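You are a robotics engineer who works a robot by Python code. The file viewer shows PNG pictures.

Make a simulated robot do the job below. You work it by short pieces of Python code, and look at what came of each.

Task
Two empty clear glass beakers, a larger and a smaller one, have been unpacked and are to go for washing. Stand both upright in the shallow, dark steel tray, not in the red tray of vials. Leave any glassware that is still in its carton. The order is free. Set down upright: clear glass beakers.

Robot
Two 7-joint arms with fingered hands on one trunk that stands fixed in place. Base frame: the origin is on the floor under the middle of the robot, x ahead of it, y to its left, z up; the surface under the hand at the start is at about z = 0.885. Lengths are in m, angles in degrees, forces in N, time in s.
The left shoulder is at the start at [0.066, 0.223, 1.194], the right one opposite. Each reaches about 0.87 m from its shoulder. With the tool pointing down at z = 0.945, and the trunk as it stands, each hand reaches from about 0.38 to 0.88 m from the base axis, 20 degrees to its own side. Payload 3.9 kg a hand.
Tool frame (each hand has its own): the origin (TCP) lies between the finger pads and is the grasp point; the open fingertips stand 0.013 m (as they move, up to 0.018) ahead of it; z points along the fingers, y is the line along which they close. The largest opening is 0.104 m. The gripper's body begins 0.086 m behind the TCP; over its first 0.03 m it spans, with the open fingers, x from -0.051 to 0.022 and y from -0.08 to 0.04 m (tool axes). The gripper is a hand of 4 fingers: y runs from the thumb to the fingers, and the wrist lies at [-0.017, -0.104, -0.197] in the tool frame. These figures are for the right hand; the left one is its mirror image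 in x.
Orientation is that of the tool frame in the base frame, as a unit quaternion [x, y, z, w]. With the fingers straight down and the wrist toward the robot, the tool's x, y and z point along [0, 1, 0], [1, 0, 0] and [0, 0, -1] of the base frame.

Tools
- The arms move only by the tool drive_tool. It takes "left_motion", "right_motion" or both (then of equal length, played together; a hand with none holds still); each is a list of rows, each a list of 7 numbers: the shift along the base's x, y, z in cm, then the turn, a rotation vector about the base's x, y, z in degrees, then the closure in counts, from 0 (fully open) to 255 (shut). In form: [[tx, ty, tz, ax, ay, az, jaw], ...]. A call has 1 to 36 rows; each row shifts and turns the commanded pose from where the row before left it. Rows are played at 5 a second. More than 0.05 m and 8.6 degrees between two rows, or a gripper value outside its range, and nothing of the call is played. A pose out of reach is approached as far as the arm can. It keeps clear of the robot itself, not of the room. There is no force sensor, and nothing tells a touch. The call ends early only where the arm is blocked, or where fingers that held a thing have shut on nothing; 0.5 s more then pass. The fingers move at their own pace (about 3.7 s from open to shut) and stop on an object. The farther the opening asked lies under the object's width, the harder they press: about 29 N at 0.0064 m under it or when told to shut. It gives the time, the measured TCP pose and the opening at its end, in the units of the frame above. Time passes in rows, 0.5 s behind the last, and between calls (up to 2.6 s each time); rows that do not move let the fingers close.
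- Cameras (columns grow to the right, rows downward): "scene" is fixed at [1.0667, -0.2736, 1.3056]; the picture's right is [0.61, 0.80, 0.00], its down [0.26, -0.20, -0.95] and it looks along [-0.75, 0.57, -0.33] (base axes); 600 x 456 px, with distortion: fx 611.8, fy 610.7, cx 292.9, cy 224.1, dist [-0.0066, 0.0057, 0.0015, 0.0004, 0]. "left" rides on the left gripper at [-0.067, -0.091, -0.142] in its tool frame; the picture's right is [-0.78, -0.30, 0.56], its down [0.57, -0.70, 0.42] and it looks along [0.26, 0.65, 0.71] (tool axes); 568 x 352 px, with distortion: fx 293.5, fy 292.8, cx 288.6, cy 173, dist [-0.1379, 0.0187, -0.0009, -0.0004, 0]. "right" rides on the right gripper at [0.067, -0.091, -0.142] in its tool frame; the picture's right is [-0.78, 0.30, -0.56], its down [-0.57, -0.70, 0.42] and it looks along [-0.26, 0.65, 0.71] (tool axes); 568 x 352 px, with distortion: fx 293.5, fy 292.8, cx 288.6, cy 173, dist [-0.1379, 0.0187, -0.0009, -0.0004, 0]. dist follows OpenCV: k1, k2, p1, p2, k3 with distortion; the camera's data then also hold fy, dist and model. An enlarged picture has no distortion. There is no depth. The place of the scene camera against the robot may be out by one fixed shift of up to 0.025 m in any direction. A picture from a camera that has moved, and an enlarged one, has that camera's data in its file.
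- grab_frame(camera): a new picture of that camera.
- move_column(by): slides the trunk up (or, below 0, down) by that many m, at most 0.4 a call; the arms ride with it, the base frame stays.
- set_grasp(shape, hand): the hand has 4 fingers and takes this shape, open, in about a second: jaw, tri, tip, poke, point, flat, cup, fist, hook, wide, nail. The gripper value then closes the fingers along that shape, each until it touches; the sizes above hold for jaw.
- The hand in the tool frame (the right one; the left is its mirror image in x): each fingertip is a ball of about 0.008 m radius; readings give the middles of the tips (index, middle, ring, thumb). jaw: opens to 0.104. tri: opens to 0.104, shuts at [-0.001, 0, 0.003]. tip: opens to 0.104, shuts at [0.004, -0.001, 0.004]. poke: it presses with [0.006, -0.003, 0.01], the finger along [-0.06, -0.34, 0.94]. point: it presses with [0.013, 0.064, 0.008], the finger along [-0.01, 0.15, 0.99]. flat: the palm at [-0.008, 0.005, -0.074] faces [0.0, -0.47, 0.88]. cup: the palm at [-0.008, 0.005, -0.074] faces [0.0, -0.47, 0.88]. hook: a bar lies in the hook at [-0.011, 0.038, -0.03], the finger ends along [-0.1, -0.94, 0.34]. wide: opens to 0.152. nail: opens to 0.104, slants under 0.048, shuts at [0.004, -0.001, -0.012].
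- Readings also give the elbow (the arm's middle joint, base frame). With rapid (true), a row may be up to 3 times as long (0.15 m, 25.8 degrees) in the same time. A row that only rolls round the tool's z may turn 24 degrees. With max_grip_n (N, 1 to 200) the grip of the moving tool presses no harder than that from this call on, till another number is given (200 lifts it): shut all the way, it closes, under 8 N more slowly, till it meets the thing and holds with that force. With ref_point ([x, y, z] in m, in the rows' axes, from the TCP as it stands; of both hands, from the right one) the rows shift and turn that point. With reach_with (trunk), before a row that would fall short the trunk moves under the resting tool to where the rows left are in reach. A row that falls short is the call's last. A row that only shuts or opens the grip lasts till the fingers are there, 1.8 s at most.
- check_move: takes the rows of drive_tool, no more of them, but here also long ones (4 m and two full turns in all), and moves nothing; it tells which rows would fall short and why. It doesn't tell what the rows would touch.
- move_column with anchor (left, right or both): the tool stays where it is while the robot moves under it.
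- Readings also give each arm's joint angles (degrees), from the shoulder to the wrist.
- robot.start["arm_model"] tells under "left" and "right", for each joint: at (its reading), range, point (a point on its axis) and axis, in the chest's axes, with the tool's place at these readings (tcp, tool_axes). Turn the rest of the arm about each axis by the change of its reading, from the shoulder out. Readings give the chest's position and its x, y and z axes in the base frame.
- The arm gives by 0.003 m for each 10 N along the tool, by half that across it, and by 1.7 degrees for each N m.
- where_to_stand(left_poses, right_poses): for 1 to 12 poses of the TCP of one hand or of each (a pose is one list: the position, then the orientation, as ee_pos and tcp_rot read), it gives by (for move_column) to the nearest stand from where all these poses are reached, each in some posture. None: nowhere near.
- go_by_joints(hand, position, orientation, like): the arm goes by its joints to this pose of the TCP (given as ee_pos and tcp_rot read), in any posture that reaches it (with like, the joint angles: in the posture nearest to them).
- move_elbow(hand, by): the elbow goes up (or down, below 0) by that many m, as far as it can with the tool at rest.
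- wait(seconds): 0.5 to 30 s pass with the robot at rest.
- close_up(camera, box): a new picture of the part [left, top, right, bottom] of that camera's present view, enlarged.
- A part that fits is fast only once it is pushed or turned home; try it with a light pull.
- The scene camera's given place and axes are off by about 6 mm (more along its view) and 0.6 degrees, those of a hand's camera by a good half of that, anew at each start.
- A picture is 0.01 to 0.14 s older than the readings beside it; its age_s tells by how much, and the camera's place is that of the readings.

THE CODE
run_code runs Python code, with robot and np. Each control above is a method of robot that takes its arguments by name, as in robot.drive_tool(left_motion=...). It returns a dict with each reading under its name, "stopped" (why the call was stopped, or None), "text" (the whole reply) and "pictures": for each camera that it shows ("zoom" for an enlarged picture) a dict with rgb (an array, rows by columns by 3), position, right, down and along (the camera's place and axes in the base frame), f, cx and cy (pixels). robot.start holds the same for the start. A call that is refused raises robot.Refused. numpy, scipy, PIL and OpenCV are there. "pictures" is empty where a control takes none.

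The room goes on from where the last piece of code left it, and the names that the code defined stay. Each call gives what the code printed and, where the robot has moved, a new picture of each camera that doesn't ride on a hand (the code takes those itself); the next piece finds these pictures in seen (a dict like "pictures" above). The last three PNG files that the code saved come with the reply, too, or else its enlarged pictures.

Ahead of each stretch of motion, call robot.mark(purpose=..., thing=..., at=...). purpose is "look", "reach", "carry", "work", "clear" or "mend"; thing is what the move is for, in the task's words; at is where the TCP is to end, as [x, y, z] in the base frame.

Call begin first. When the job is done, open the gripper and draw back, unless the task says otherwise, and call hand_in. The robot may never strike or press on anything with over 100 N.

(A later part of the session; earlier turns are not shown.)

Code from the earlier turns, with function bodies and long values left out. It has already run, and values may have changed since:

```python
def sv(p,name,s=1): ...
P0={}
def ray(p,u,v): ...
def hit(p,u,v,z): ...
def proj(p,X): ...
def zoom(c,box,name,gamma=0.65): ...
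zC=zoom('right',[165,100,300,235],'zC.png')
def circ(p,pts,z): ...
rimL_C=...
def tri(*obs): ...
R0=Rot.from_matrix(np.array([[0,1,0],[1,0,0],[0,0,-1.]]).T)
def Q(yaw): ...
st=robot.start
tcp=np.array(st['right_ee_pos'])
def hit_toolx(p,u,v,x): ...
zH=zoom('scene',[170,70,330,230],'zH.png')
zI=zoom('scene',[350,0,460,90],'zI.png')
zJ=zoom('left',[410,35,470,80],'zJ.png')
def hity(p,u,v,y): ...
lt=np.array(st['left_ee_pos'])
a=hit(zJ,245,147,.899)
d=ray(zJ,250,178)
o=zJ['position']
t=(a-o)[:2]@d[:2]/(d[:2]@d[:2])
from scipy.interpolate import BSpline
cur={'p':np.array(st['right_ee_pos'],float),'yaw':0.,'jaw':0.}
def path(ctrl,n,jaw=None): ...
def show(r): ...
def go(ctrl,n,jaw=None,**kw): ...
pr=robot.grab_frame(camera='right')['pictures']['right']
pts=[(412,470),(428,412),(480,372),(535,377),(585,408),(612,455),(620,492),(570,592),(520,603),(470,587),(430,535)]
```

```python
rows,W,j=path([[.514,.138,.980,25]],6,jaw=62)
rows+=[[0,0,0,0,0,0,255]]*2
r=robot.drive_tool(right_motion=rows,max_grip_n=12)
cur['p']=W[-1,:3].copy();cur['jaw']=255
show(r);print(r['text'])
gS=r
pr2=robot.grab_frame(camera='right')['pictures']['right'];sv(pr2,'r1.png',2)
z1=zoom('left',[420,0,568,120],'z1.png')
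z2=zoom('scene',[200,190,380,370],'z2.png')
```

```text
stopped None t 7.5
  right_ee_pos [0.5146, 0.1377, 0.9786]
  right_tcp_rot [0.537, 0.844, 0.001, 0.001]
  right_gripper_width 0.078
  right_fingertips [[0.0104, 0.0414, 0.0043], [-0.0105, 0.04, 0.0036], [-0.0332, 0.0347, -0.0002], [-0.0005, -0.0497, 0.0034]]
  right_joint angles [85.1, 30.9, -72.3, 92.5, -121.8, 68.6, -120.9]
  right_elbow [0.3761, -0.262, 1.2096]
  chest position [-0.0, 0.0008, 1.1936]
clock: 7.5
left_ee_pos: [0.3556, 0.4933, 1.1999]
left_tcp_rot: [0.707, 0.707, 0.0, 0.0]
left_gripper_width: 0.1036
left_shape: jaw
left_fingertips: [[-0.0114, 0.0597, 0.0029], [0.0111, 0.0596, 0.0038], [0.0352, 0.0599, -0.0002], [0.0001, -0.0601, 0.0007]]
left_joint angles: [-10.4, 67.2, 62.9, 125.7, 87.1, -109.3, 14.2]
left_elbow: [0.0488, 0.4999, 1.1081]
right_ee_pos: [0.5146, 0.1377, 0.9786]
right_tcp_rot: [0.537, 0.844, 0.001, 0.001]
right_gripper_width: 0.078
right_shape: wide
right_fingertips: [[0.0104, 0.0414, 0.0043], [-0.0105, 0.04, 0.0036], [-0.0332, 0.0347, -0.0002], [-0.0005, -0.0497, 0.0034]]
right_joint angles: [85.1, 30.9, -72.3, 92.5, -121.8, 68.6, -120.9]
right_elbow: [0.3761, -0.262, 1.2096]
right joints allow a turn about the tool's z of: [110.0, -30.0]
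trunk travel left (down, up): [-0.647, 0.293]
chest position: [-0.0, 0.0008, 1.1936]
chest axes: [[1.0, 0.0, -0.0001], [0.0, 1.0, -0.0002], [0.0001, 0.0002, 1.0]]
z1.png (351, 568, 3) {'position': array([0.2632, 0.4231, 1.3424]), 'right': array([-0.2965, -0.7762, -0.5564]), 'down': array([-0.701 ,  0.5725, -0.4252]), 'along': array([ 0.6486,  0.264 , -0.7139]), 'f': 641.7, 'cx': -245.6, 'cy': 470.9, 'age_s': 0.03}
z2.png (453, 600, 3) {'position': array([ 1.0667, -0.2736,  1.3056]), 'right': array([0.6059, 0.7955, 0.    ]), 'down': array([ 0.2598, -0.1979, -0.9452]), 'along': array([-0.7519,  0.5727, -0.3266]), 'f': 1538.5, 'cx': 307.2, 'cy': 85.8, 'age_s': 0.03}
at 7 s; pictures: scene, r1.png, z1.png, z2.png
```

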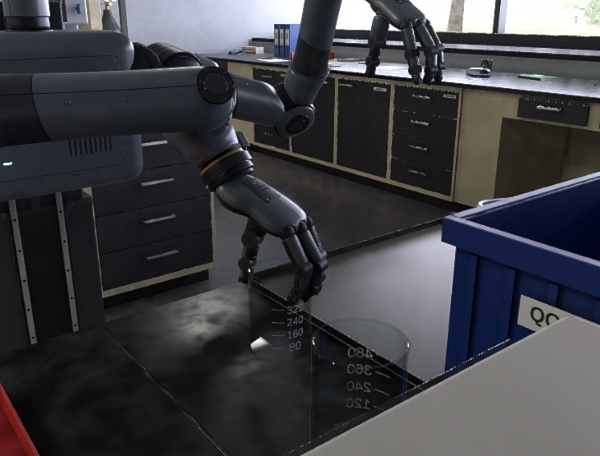

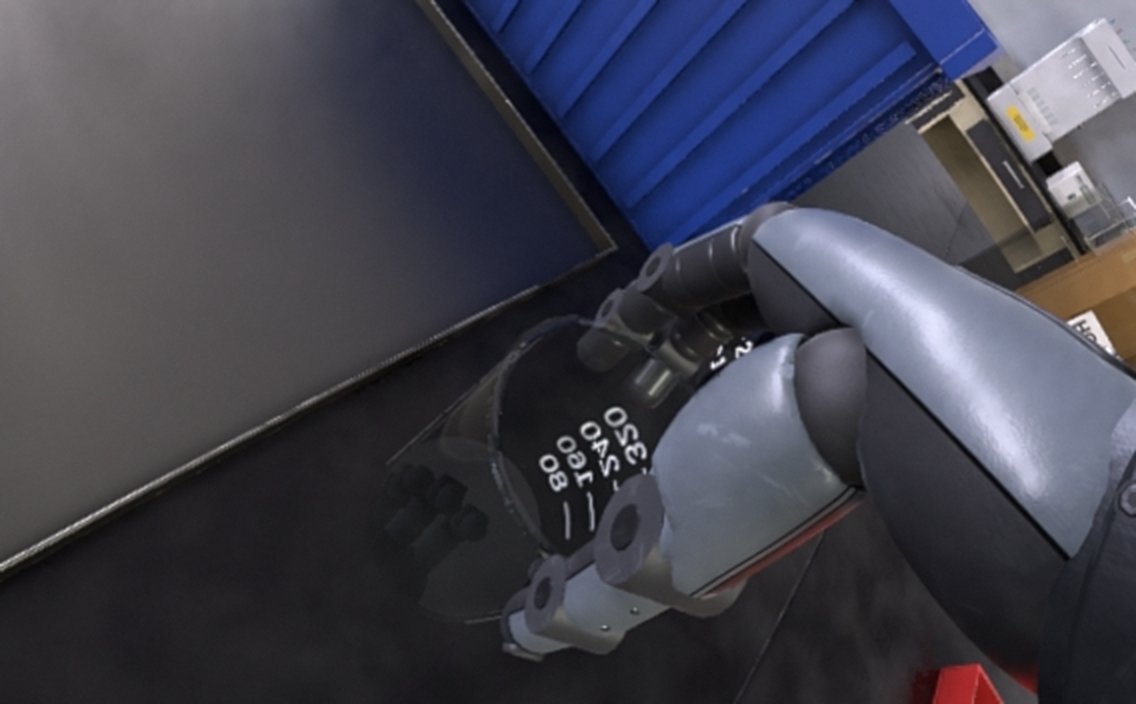

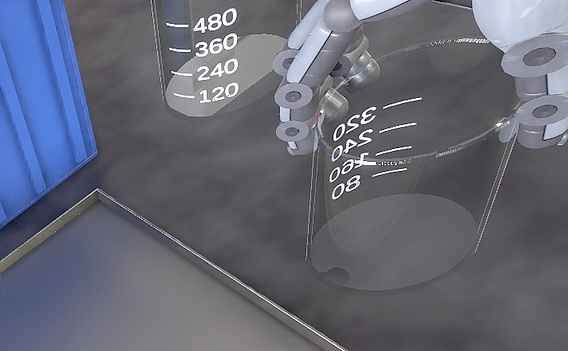

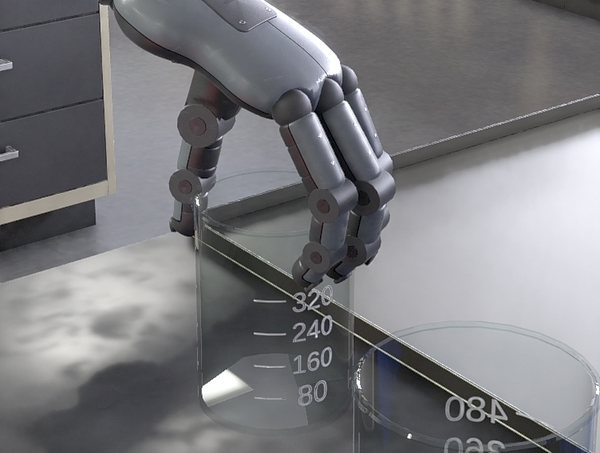

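```python
ctrl=[[.514,.138,1.04,25],[.505,.17,1.045,27],[.455,.355,1.045,40],[.455,.355,.995,40]]
rows,W,j=path(ctrl,17);print(W.round(3))
c=robot.check_move(right_motion=rows);print(c['text'])
if 'every row is in reach' in c['text']:
    robot.mark(purpose='carry',thing='smaller glass beaker',at=[.455,.355,.981])
    r=go(ctrl,17)
    pr3=robot.grab_frame(camera='right')['pictures']['right'];sv(pr3,'r1.png',2)
    pl=robot.grab_frame(camera='left')['pictures']['left'];sv(pl,'l1.png',2)
    z2=zoom('scene',[290,160,470,340],'z2.png')
```

```text
[[ 0.514  0.138  0.98  25.   ]
 [ 0.514  0.138  0.983 25.001]
 [ 0.514  0.138  0.992 25.01 ]
 [ 0.514  0.139  1.005 25.054]
 [ 0.513  0.141  1.022 25.198]
 [ 0.511  0.15   1.04  25.721]
 [ 0.505  0.171  1.044 27.156]
 [ 0.498  0.196  1.045 28.82 ]
 [ 0.491  0.221  1.045 30.578]
 [ 0.484  0.246  1.045 32.371]
 [ 0.478  0.272  1.045 34.145]
 [ 0.471  0.296  1.043 35.839]
 [ 0.465  0.318  1.038 37.381]
 [ 0.46   0.336  1.03  38.661]
 [ 0.457  0.348  1.018 39.523]
 [ 0.455  0.354  1.006 39.904]
 [ 0.455  0.355  0.998 39.994]
 [ 0.455  0.355  0.995 40.   ]]
every row is in reach
right fingertips at the last pose, as now bent (base frame): [[0.481, 0.39, 0.991], [0.494, 0.372, 0.991], [0.504, 0.352, 0.995], [0.418, 0.322, 0.991]]
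stopped None t 11.2
  right_ee_pos [0.4564, 0.3565, 0.9947]
  right_tcp_rot [0.423, 0.906, 0.001, -0.002]
  right_gripper_width 0.0759
  right_fingertips [[0.0097, 0.0406, 0.0043], [-0.0105, 0.04, 0.0036], [-0.0332, 0.0347, -0.0002], [-0.0002, -0.049, 0.0041]]
  right_joint angles [103.6, -6.3, -78.9, 51.0, -104.8, 56.9, -134.8]
  right_elbow [0.3355, -0.0611, 1.2401]
  chest position [0.0001, 0.0011, 1.194]
z2.png (453, 600, 3) {'position': array([ 1.0667, -0.2736,  1.3056]), 'right': array([0.6059, 0.7955, 0.    ]), 'down': array([ 0.2598, -0.1979, -0.9452]), 'along': array([-0.7519,  0.5727, -0.3266]), 'f': 1537.1, 'cx': 81.0, 'cy': 161.6, 'age_s': 0.04}
at 11 s; pictures: scene, r1.png, l1.png, z2.png
```

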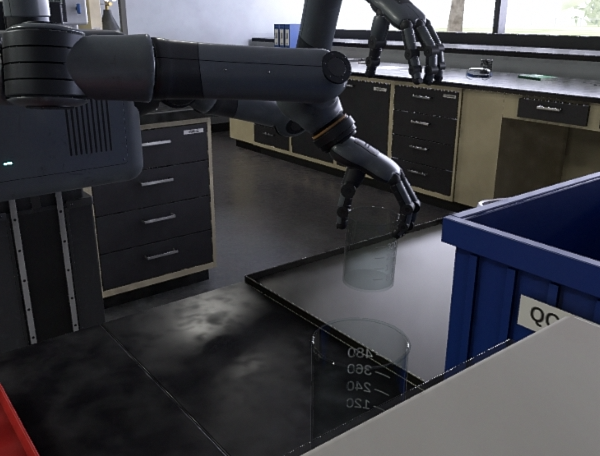

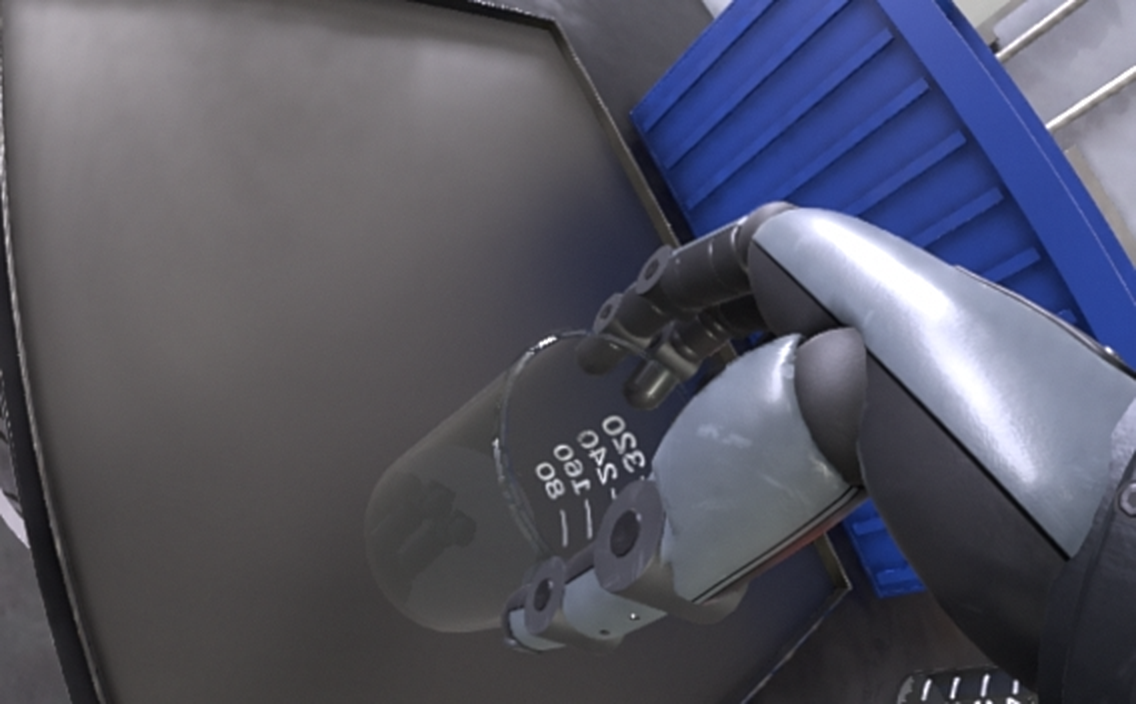

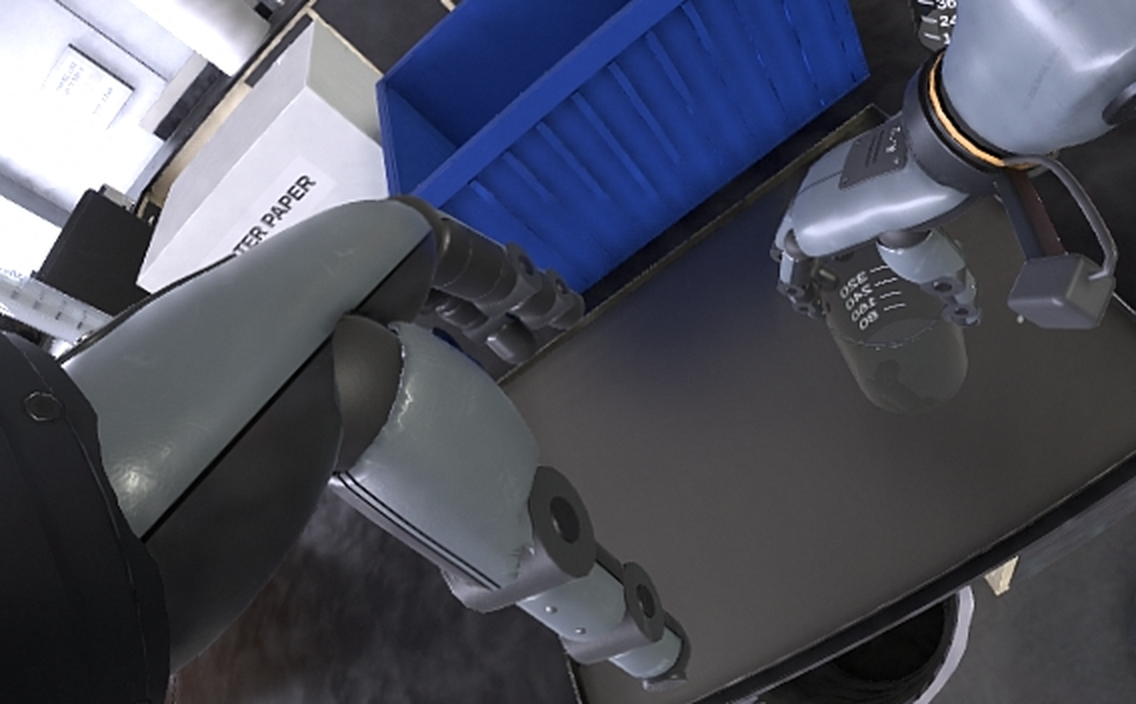

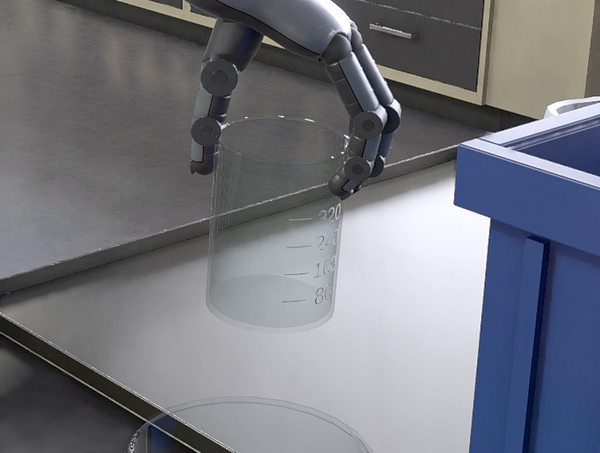

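```python
r=go([[.455,.355,.982,40]],4)
pr4=robot.grab_frame(camera='right')['pictures']['right'];sv(pr4,'r1.png',2)
z3=zoom('scene',[290,160,470,340],'z2.png')
print(proj(z3,[[.455,.355,.9],[.455,.355,.887]]))
```

```text
stopped None t 12.3
  right_ee_pos [0.4565, 0.3557, 0.9835]
  right_tcp_rot [0.423, 0.906, 0.001, -0.002]
  right_gripper_width 0.0751
  right_fingertips [[0.0097, 0.0406, 0.0043], [-0.0109, 0.0391, 0.0044], [-0.0332, 0.0347, -0.0002], [-0.0007, -0.0501, 0.0025]]
  right_joint angles [104.1, -6.7, -81.7, 50.5, -103.1, 54.8, -134.1]
  right_elbow [0.3346, -0.057, 1.2404]
  chest position [-0.0014, -0.0009, 1.1936]
z2.png (453, 600, 3) {'position': array([ 1.0667, -0.2736,  1.3056]), 'right': array([0.6059, 0.7955, 0.    ]), 'down': array([ 0.2598, -0.1979, -0.9452]), 'along': array([-0.7519,  0.5727, -0.3266]), 'f': 1537.1, 'cx': 81.0, 'cy': 161.6, 'age_s': 0.048}
[[289.87635573 323.07773204]
 [288.94932274 342.10417304]]
at 12 s; pictures: scene, r1.png, z2.png
```

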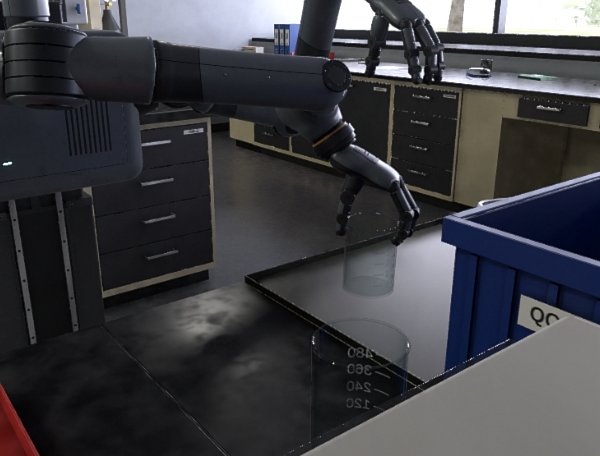

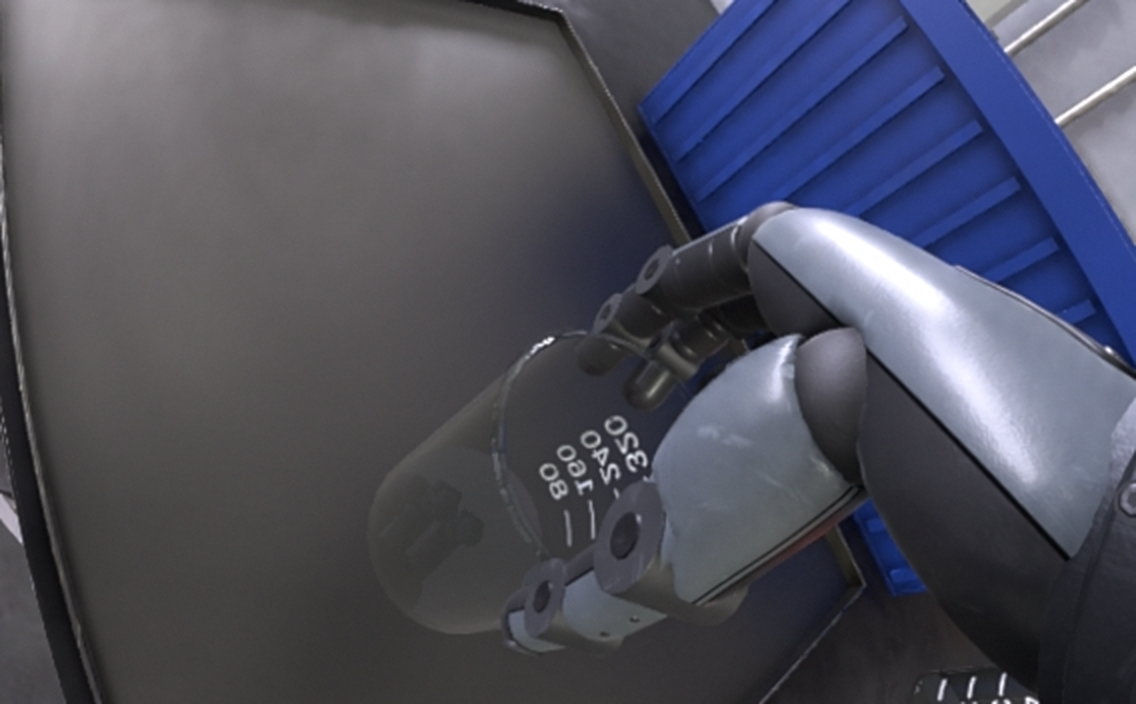

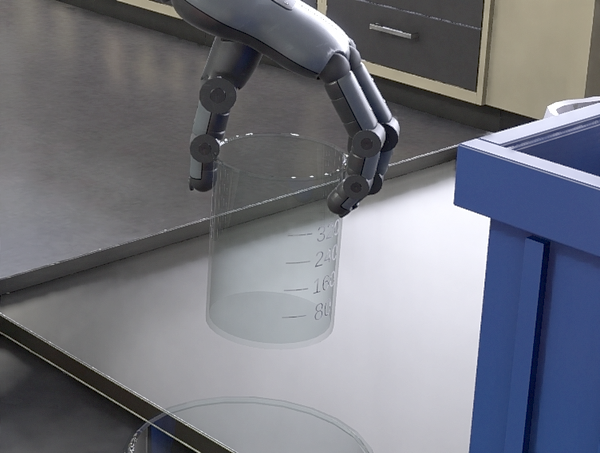

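```python
robot.mark(purpose='clear',thing='smaller glass beaker',at=[.455,.355,.982])
r=robot.drive_tool(right_motion=[[0,0,0,0,0,0,62]]);cur['jaw']=62;show(r)
ctrl=[[.455,.355,1.06,40],[.465,.32,1.065,37],[.57,.075,1.065,10],[.72,.076,1.065,10],[.72,.076,1.042,10]]
rows,W,j=path(ctrl,20,jaw=40);print(W.round(3))
c=robot.check_move(right_motion=rows);print(c['text'])
if 'every row is in reach' in c['text'] and r['right_gripper_width']>.105:
    robot.mark(purpose='reach',thing='larger glass beaker',at=[.72,.076,.99])
    r=go(ctrl,20,jaw=40)
    pr5=robot.grab_frame(camera='right')['pictures']['right'];sv(pr5,'r1.png',2)
    pl=robot.grab_frame(camera='left')['pictures']['left'];sv(pl,'l1.png',2)
    z5=zoom('right',[160,160,340,330],'z2.png')
```

```text
stopped None t 14.0
  right_ee_pos [0.4573, 0.3557, 0.9824]
  right_tcp_rot [0.422, 0.906, 0.0, -0.002]
  right_gripper_width 0.1139
  right_fingertips [[0.0129, 0.0643, 0.0], [-0.0112, 0.0648, 0.0007], [-0.035, 0.0653, -0.0021], [0.0005, -0.0663, -0.0021]]
  right_joint angles [104.0, -6.8, -81.7, 50.3, -103.1, 54.8, -134.2]
  right_elbow [0.3339, -0.0573, 1.2399]
  chest position [-0.0005, 0.0002, 1.1925]
[[ 0.455  0.355  0.982 40.   ]
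 [ 0.455  0.355  0.986 39.999]
 [ 0.455  0.355  0.996 39.986]
 [ 0.455  0.354  1.013 39.926]
 [ 0.456  0.352  1.035 39.726]
 [ 0.458  0.343  1.059 38.964]
 [ 0.468  0.315  1.064 36.271]
 [ 0.481  0.284  1.065 32.98 ]
 [ 0.495  0.251  1.065 29.411]
 [ 0.509  0.217  1.065 25.664]
 [ 0.524  0.182  1.065 21.836]
 [ 0.542  0.149  1.065 18.142]
 [ 0.564  0.119  1.065 14.795]
 [ 0.59   0.094  1.065 12.087]
 [ 0.619  0.079  1.065 10.419]
 [ 0.649  0.076  1.065 10.   ]
 [ 0.676  0.076  1.064 10.   ]
 [ 0.698  0.076  1.06  10.   ]
 [ 0.713  0.076  1.054 10.   ]
 [ 0.719  0.076  1.046 10.   ]
 [ 0.72   0.076  1.042 10.   ]]
every row is in reach
right fingertips at the last pose, as now bent (base frame): [[0.782, 0.099, 1.042], [0.787, 0.076, 1.041], [0.791, 0.052, 1.044], [0.656, 0.064, 1.044]]
stopped None t 18.3
  right_ee_pos [0.7208, 0.0749, 1.0422]
  right_tcp_rot [0.642, 0.767, 0.002, 0.0]
  right_gripper_width 0.1265
  right_fingertips [[0.0146, 0.0712, -0.0037], [-0.0112, 0.0708, -0.0033], [-0.0358, 0.0722, -0.0058], [-0.0001, -0.0723, -0.0046]]
  right_joint angles [100.1, 22.6, -89.2, 43.5, -91.6, 55.9, -144.1]
  right_elbow [0.3755, -0.1999, 1.2627]
  chest position [0.0, 0.0007, 1.193]
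z2.png (351, 568, 3) {'position': array([0.6198, 0.1252, 1.1834]), 'right': array([ 0.4273, -0.7121,  0.5571]), 'down': array([-0.5871, -0.6872, -0.4279]), 'along': array([ 0.6875, -0.1443, -0.7117]), 'f': 562.9, 'cx': 364.9, 'cy': 25.6, 'age_s': 0.021}
at 18 s; pictures: scene, r1.png, l1.png, z2.png
```

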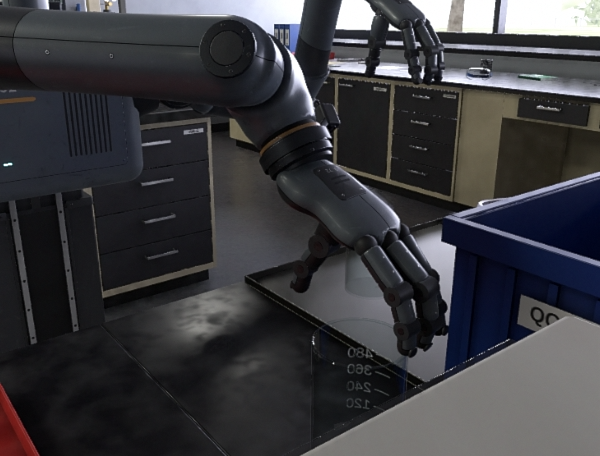

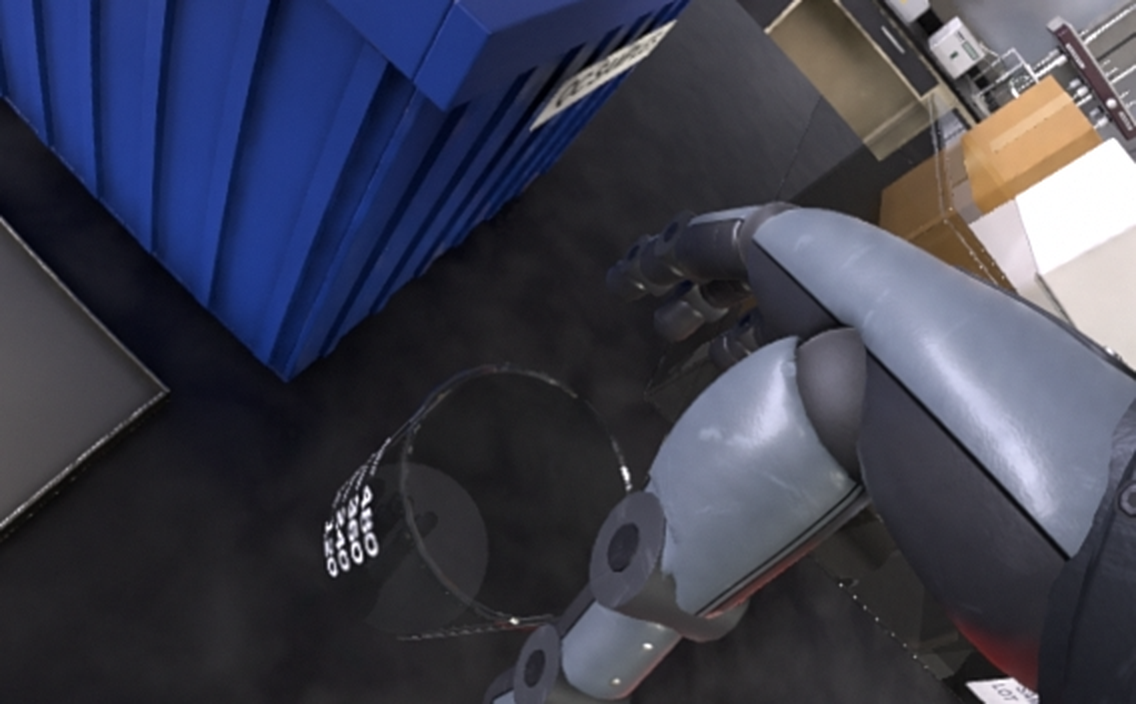

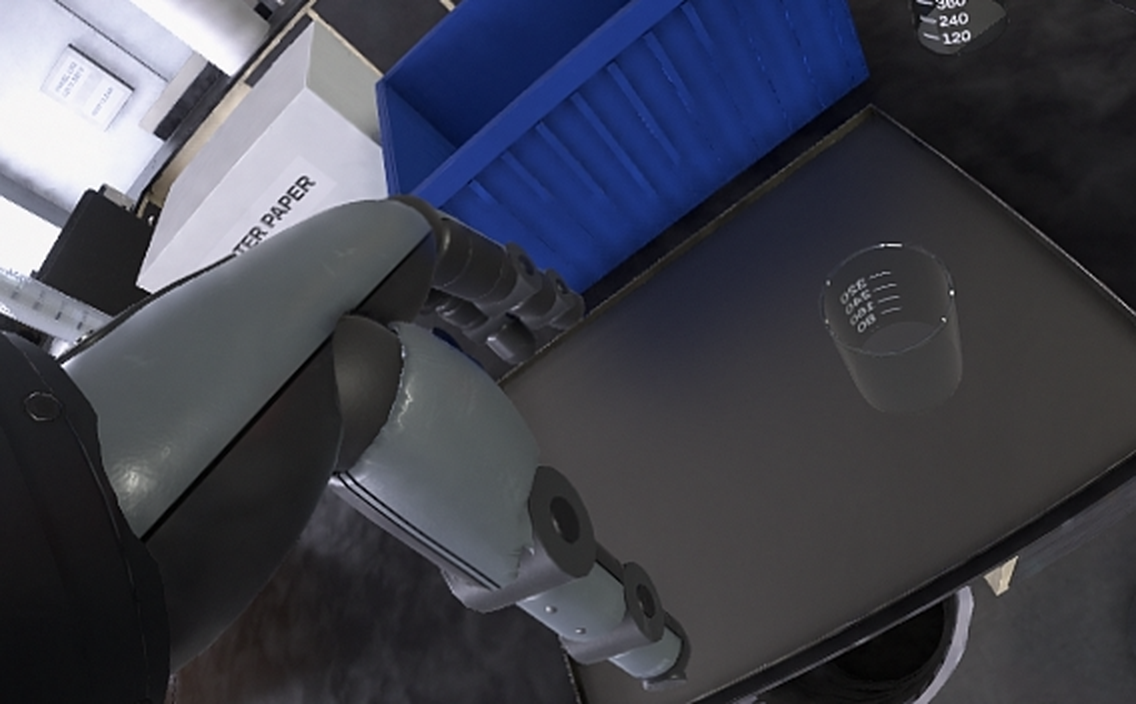

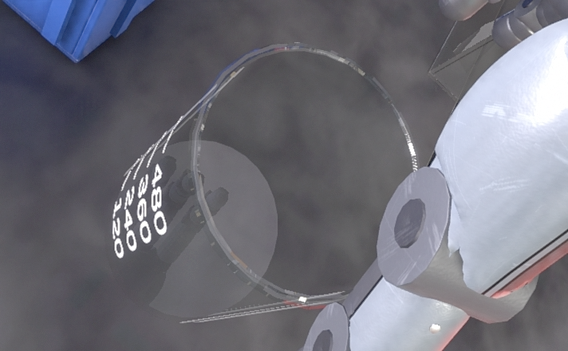

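```python
pts=[(191,160),(200,115),(228,68),(288,42),(335,53),(378,83),(407,127),(417,160),(300,304),(250,280),(208,228)]
for z in [1.005,1.01,1.015,1.02]: print(z,circ(z5,pts,z),circ(zC,rimL_C,z))
print('bin lip',tri((pr5,444/2,111/2),(P0['right'],424/2,86/2),(pr,866/2,141/2)))
print('small in tray',circ(pl,[(u/2,v/2) for u,v in [(821,305),(840,262),(890,243),(935,255),(955,295),(935,337),(885,356),(840,342)]],.997))
```

```text
1.005 (array([0.7258, 0.0731, 0.0474]), 0.0003) (array([0.7269, 0.0735, 0.0476]), 0.0007)
1.01 (array([0.7228, 0.0745, 0.0461]), 0.0003) (array([0.7225, 0.0743, 0.0467]), 0.0006)
1.015 (array([0.7198, 0.076 , 0.0448]), 0.0003) (array([0.7182, 0.075 , 0.0458]), 0.0006)
1.02 (array([0.7169, 0.0775, 0.0434]), 0.0003) (array([0.7139, 0.0757, 0.0449]), 0.0006)
bin lip (array([0.7296, 0.166 , 1.0958]), [0.0005, 0.0004, 0.0001])
small in tray (array([0.4571, 0.3508, 0.0407]), 0.0005)
at 18 s; pictures: none, as the robot has not moved
```

```python
rows,W,j=path([[.719,.078,.988,10]],6,jaw=50)
rows+=[[0,0,0,0,0,0,255]]*2
r=robot.drive_tool(right_motion=rows,max_grip_n=16)
cur['p']=W[-1,:3].copy();cur['jaw']=255
show(r);gL=r
pr6=robot.grab_frame(camera='right')['pictures']['right'];sv(pr6,'r1.png',2)
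z1=zoom('left',[420,0,568,120],'z1.png')
z2=zoom('scene',[270,250,460,440],'z2.png')
ctrl=[[.719,.078,1.05,10],[.69,.078,1.052,10],[.59,.09,1.052,18],[.585,.30,1.052,35],[.585,.30,1.003,35]]
rows,W,j=path(ctrl,21);print(W.round(3))
c=robot.check_move(right_motion=rows);print(c['text'])
```

```text
stopped None t 21.9
  right_ee_pos [0.721, 0.0779, 0.9874]
  right_tcp_rot [0.642, 0.767, 0.004, 0.003]
  right_gripper_width 0.0894
  right_fingertips [[0.0119, 0.0568, 0.0031], [-0.011, 0.0478, 0.004], [-0.0343, 0.05, 0.0001], [-0.002, -0.0541, 0.0031]]
  right_joint angles [96.3, 20.5, -91.3, 43.3, -94.3, 51.3, -141.2]
  right_elbow [0.3782, -0.1946, 1.2436]
  chest position [0.0, 0.0006, 1.193]
z1.png (351, 568, 3) {'position': array([0.2645, 0.4246, 1.3426]), 'right': array([-0.2959, -0.7767, -0.5561]), 'down': array([-0.7022,  0.5715, -0.4246]), 'along': array([ 0.6476,  0.2649, -0.7145]), 'f': 641.7, 'cx': -245.6, 'cy': 470.9, 'age_s': 0.032}
z2.png (453, 600, 3) {'position': array([ 1.0667, -0.2736,  1.3056]), 'right': array([0.6059, 0.7955, 0.    ]), 'down': array([ 0.2598, -0.1979, -0.9452]), 'along': array([-0.7519,  0.5727, -0.3266]), 'f': 1457.3, 'cx': 128.1, 'cy': -61.7, 'age_s': 0.032}
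[[ 0.719  0.078  0.988 10.   ]
 [ 0.719  0.078  0.991 10.   ]
 [ 0.719  0.078  0.998 10.   ]
 [ 0.718  0.078  1.01  10.   ]
 [ 0.717  0.078  1.025 10.   ]
 [ 0.712  0.078  1.044 10.   ]
 [ 0.694  0.078  1.051 10.299]
 [ 0.67   0.081  1.052 11.739]
 [ 0.644  0.083  1.052 13.661]
 [ 0.619  0.092  1.052 16.134]
 [ 0.602  0.114  1.052 19.049]
 [ 0.593  0.141  1.052 21.782]
 [ 0.589  0.168  1.052 24.262]
 [ 0.587  0.195  1.052 26.518]
 [ 0.587  0.221  1.051 28.606]
 [ 0.586  0.245  1.048 30.537]
 [ 0.586  0.266  1.043 32.241]
 [ 0.585  0.283  1.035 33.613]
 [ 0.585  0.294  1.024 34.511]
 [ 0.585  0.299  1.013 34.902]
 [ 0.585  0.3    1.006 34.994]
 [ 0.585  0.3    1.003 35.   ]]
every row is in reach
right fingertips at the last pose, as now bent (base frame): [[0.626, 0.342, 1.0], [0.632, 0.318, 0.999], [0.646, 0.3, 1.003], [0.542, 0.267, 1.0]]
at 22 s; pictures: scene, r1.png, z1.png, z2.png
```

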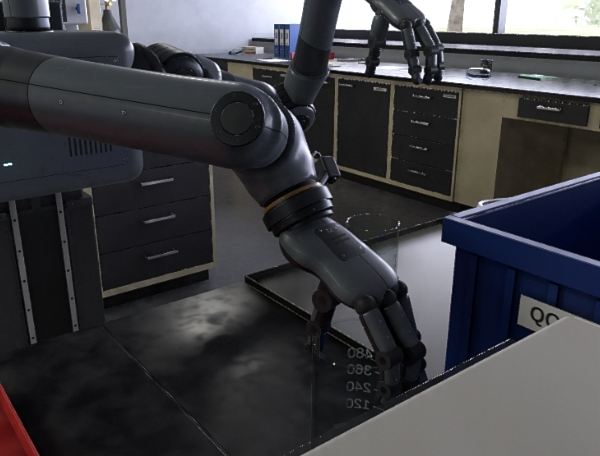

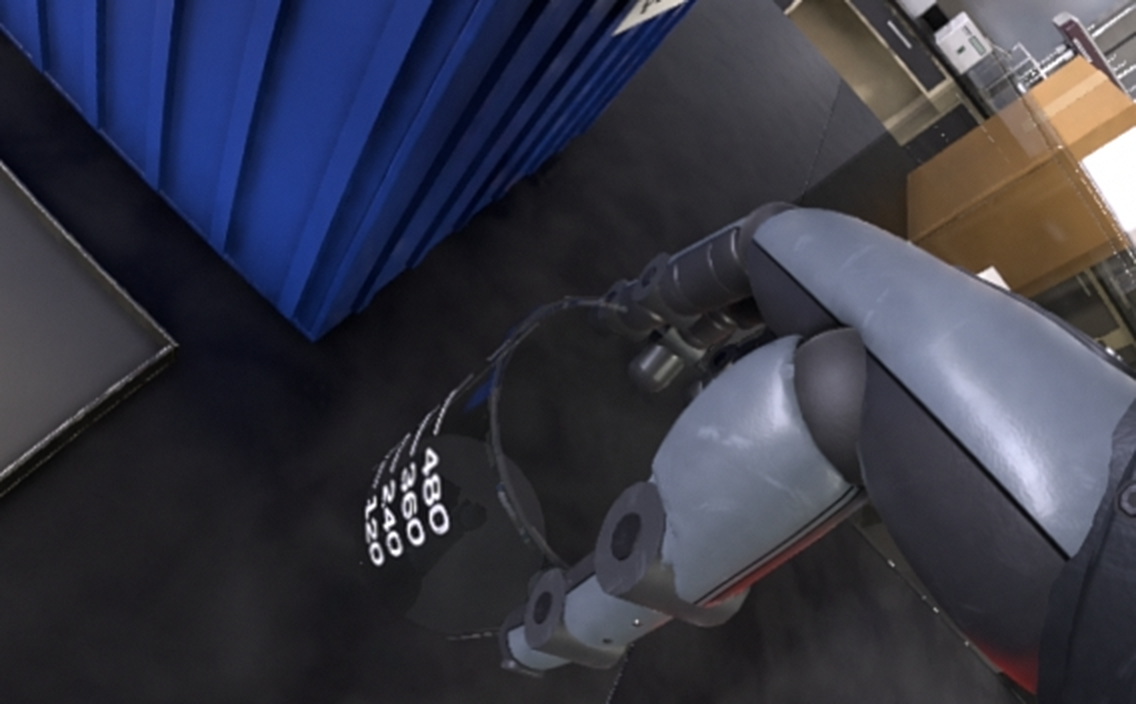

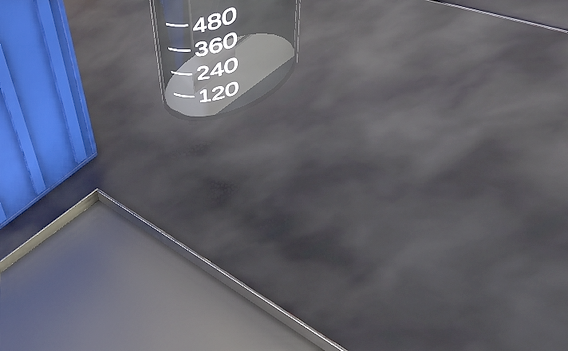

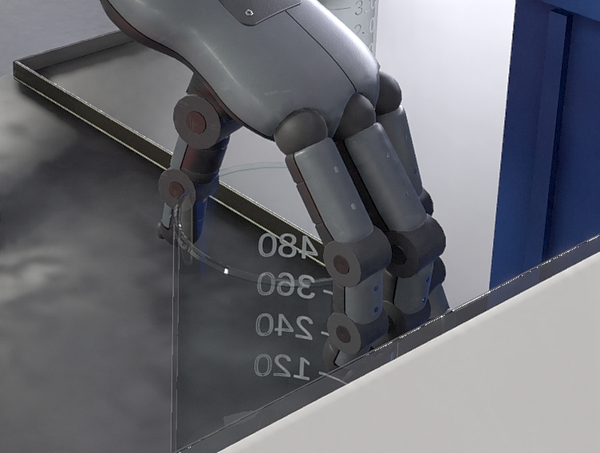

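```python
r=robot.grab_frame(camera='right');print(r['text'])
z6=zoom('right',[220,110,400,345],'z1.png')
z2=zoom('scene',[295,280,440,410],'z2.png',.55)
```

```text
taken
z1.png (351, 568, 3) {'position': array([0.619 , 0.1279, 1.1295]), 'right': array([ 0.4239, -0.7127,  0.559 ]), 'down': array([-0.5848, -0.6866, -0.432 ]), 'along': array([ 0.6917, -0.1437, -0.7078]), 'f': 410.2, 'cx': 250.6, 'cy': 90.4, 'age_s': 0.048}
z2.png (453, 600, 3) {'position': array([ 1.0667, -0.2736,  1.3056]), 'right': array([0.6059, 0.7955, 0.    ]), 'down': array([ 0.2598, -0.1979, -0.9452]), 'along': array([-0.7519,  0.5727, -0.3266]), 'f': 2130.2, 'cx': 40.4, 'cy': -194.7, 'age_s': 0.032}
at 22 s; pictures: z1.png, z2.png
```

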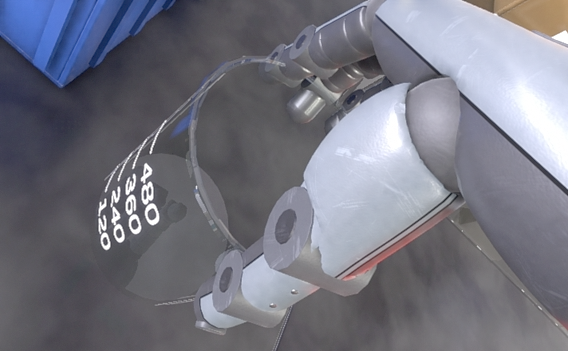

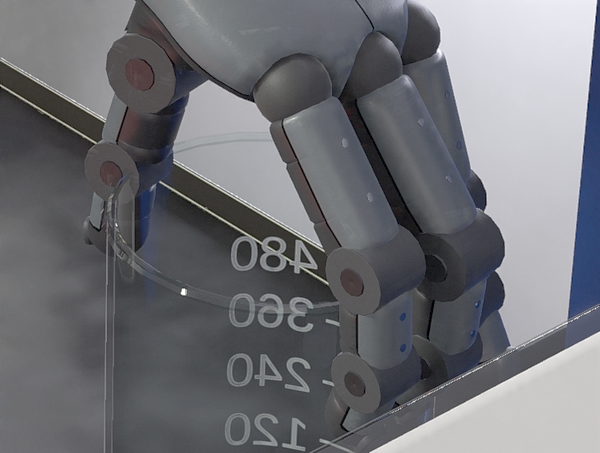

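```python
robot.mark(purpose='carry',thing='larger glass beaker',at=[.585,.30,.99])
r=go([[.719,.078,1.005,10],[.714,.078,1.018,10]],4)
pr7=robot.grab_frame(camera='right')['pictures']['right'];sv(pr7,'r1.png',2)
z2=zoom('scene',[270,230,460,440],'z2.png')
```

```text
stopped None t 23.1
  right_ee_pos [0.7158, 0.079, 1.0167]
  right_tcp_rot [0.641, 0.767, 0.002, 0.0]
  right_gripper_width 0.0893
  right_fingertips [[0.0119, 0.0568, 0.0031], [-0.011, 0.0478, 0.004], [-0.0343, 0.05, 0.0001], [0.0005, -0.0545, 0.0031]]
  right_joint angles [98.7, 22.5, -90.4, 45.7, -93.4, 54.0, -141.2]
  right_elbow [0.3793, -0.1988, 1.2607]
  chest position [0.0003, 0.0007, 1.193]
z2.png (453, 600, 3) {'position': array([ 1.0667, -0.2736,  1.3056]), 'right': array([0.6059, 0.7955, 0.    ]), 'down': array([ 0.2598, -0.1979, -0.9452]), 'along': array([-0.7519,  0.5727, -0.3266]), 'f': 1318.6, 'cx': 144.5, 'cy': -12.7, 'age_s': 0.03}
at 23 s; pictures: scene, r1.png, z2.png
```

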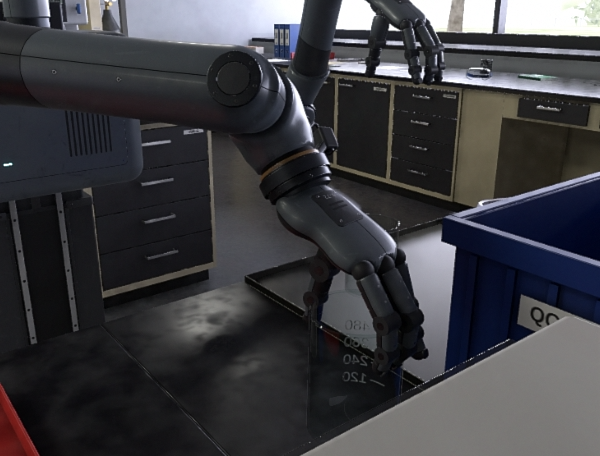

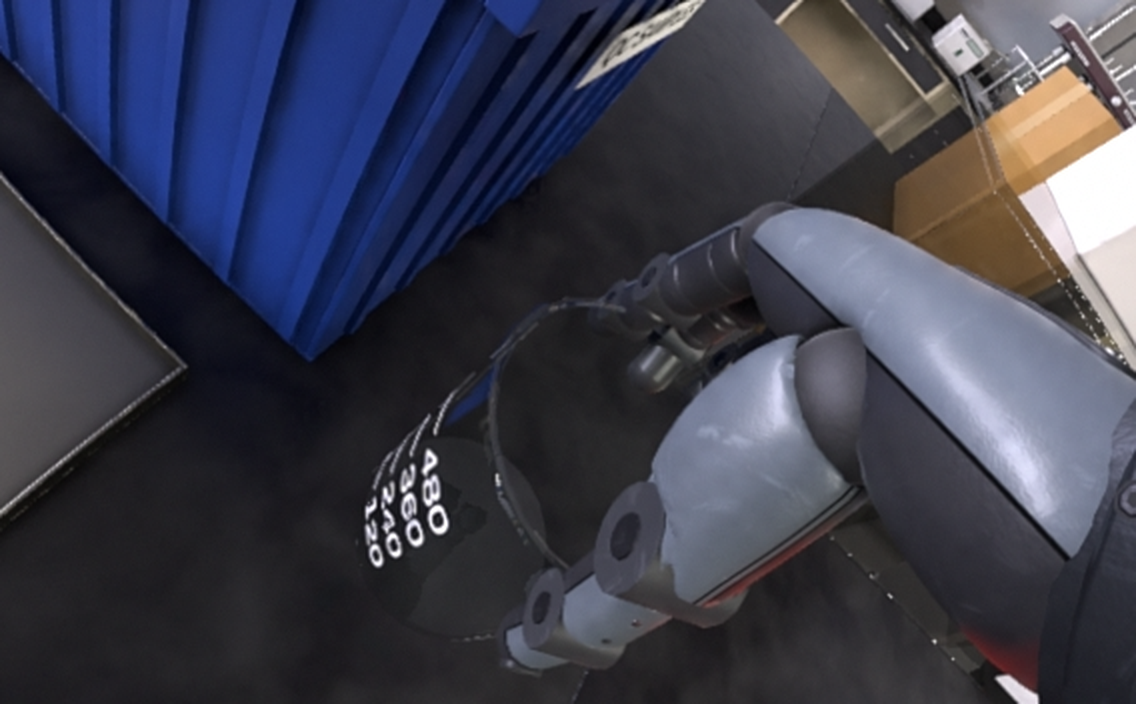

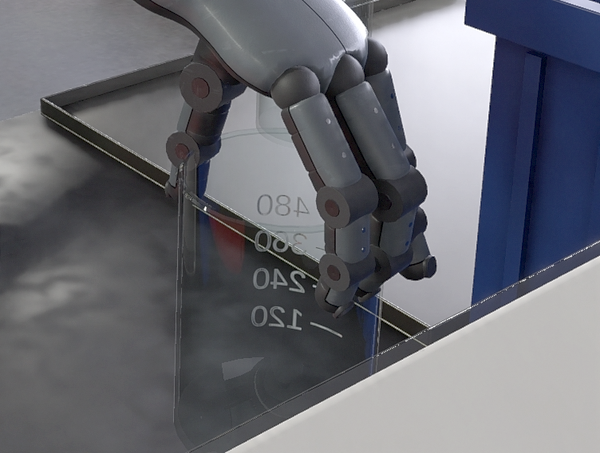

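```python
ctrl=[[.685,.078,1.05,10],[.59,.09,1.052,18],[.585,.30,1.055,35],[.585,.30,.998,35]]
rows,W,j=path(ctrl,19)
rows+=[[0,0,-.3,0,0,0,255],[0,0,-.3,0,0,0,255],[0,0,-.25,0,0,0,255]]
c=robot.check_move(right_motion=rows);print(c['text'])
if 'every row is in reach' in c['text']:
    r=robot.drive_tool(right_motion=rows);show(r)
    cur['p']=W[-1,:3]-[0,0,.0085];cur['yaw']=35.
    pr8=robot.grab_frame(camera='right')['pictures']['right'];sv(pr8,'r1.png',2)
    pl=robot.grab_frame(camera='left')['pictures']['left'];sv(pl,'l1.png',2)
    z2=zoom('scene',[320,190,500,370],'z2.png')
```

```text
every row is in reach
right fingertips at the last pose, as now bent (base frame): [[0.626, 0.342, 0.986], [0.632, 0.318, 0.985], [0.647, 0.3, 0.989], [0.542, 0.268, 0.986]]
stopped None t 27.8
  right_ee_pos [0.5879, 0.2978, 0.9902]
  right_tcp_rot [0.463, 0.886, 0.001, 0.0]
  right_gripper_width 0.0905
  right_fingertips [[0.0122, 0.0552, 0.0044], [-0.0115, 0.049, 0.0051], [-0.0343, 0.05, 0.0001], [0.0001, -0.0554, 0.003]]
  right_joint angles [101.2, -5.1, -85.9, 31.5, -90.1, 50.1, -153.7]
  right_elbow [0.3424, -0.0711, 1.2272]
  chest position [-0.0006, -0.0006, 1.1938]
z2.png (453, 600, 3) {'position': array([ 1.0667, -0.2736,  1.3056]), 'right': array([0.6059, 0.7955, 0.    ]), 'down': array([ 0.2598, -0.1979, -0.9452]), 'along': array([-0.7519,  0.5727, -0.3266]), 'f': 1537.8, 'cx': 5.4, 'cy': 86.0, 'age_s': 0.022}
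at 28 s; pictures: scene, r1.png, l1.png, z2.png
```

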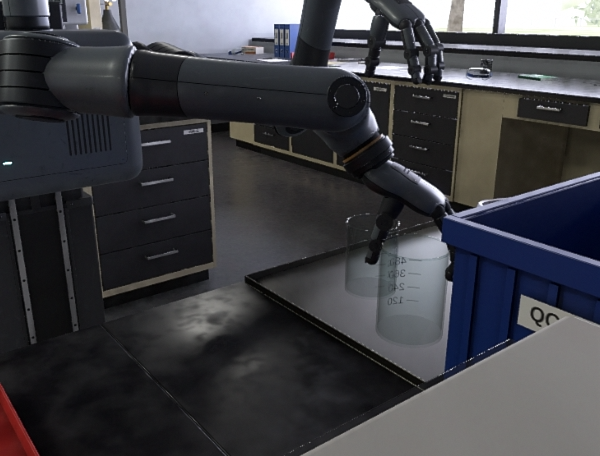

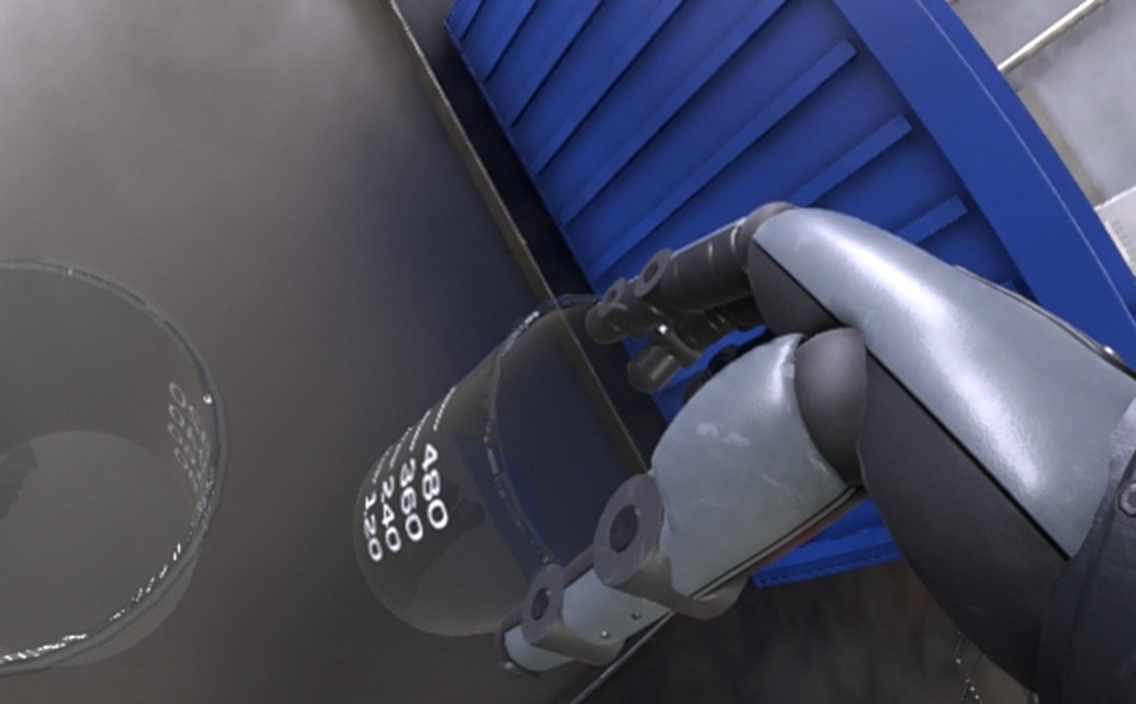

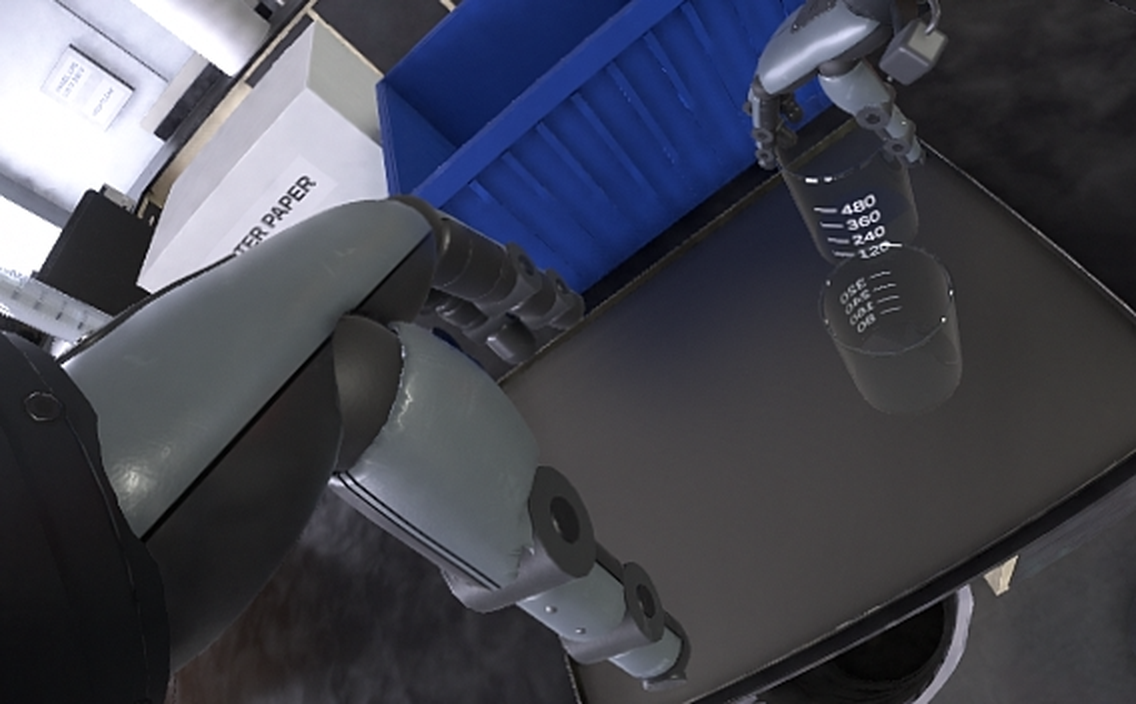

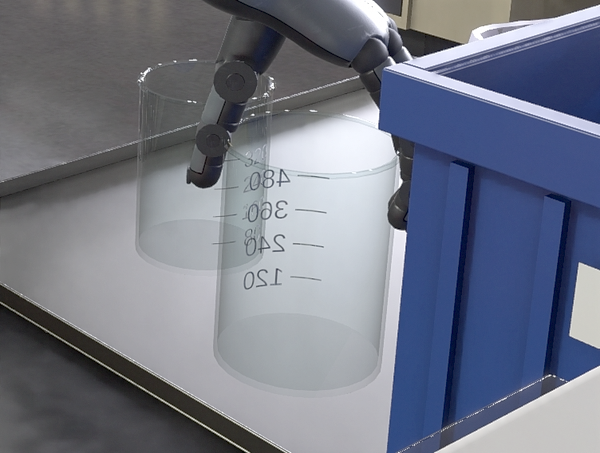

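```python
robot.mark(purpose='clear',thing='larger glass beaker',at=[.55,.19,1.13])
r=robot.drive_tool(right_motion=[[0,0,0,0,0,0,42]]);cur['jaw']=42;show(r)
ctrl=[[.585,.30,1.11,35],[.55,.19,1.13,25]]
rows,W,j=path(ctrl,11);print(W.round(3))
ctrl=[[.585,.30,1.05,35],[.585,.29,1.11,34],[.55,.19,1.13,25]]
rows,W,j=path(ctrl,11)
c=robot.check_move(right_motion=rows);print(c['text'])
if 'every row is in reach' in c['text'] and r['right_gripper_width']>.115:
    go(ctrl,11)
    pr9=robot.grab_frame(camera='right')['pictures']['right'];sv(pr9,'r1.png',2)
    pl=robot.grab_frame(camera='left')['pictures']['left'];sv(pl,'l1.png',2)
    z2=zoom('scene',[300,190,480,370],'z2.png')
```

```text
stopped None t 29.2
  right_ee_pos [0.5869, 0.2989, 0.9863]
  right_tcp_rot [0.462, 0.887, 0.0, -0.001]
  right_gripper_width 0.1276
  right_fingertips [[0.0141, 0.0709, -0.0043], [-0.0099, 0.0714, -0.0033], [-0.036, 0.0713, -0.0074], [-0.0003, -0.0717, -0.0041]]
  right_joint angles [101.0, -5.4, -85.9, 31.1, -90.0, 50.3, -153.9]
  right_elbow [0.3423, -0.0698, 1.226]
  chest position [-0.0001, -0.0003, 1.1937]
[[ 0.585  0.3    0.99  35.   ]
 [ 0.585  0.3    0.994 34.996]
 [ 0.585  0.299  1.007 34.943]
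 [ 0.584  0.297  1.026 34.734]
 [ 0.582  0.291  1.049 34.214]
 [ 0.579  0.281  1.073 33.232]
 [ 0.574  0.264  1.094 31.743]
 [ 0.567  0.244  1.11  29.917]
 [ 0.561  0.224  1.12  28.067]
 [ 0.555  0.206  1.126 26.484]
 [ 0.551  0.194  1.129 25.399]
 [ 0.55   0.19   1.13  25.   ]]
every row is in reach
right fingertips at the last pose, as now bent (base frame): [[0.61, 0.232, 1.135], [0.62, 0.209, 1.133], [0.631, 0.187, 1.137], [0.486, 0.159, 1.134]]
stopped None t 31.8
  right_ee_pos [0.5512, 0.1889, 1.1292]
  right_tcp_rot [0.536, 0.844, -0.001, 0.001]
  right_gripper_width 0.1273
  right_fingertips [[0.0143, 0.0698, -0.0035], [-0.0099, 0.0714, -0.0033], [-0.036, 0.0713, -0.0074], [0.0004, -0.0715, -0.0053]]
  right_joint angles [112.9, 26.1, -83.7, 70.7, -90.7, 63.7, -132.3]
  right_elbow [0.3551, -0.1938, 1.3369]
  chest position [-0.0001, -0.0003, 1.1937]
z2.png (453, 600, 3) {'position': array([ 1.0667, -0.2736,  1.3056]), 'right': array([0.6059, 0.7955, 0.    ]), 'down': array([ 0.2598, -0.1979, -0.9452]), 'along': array([-0.7519,  0.5727, -0.3266]), 'f': 1537.8, 'cx': 55.8, 'cy': 86.0, 'age_s': 0.048}
at 32 s; pictures: scene, r1.png, l1.png, z2.png
```

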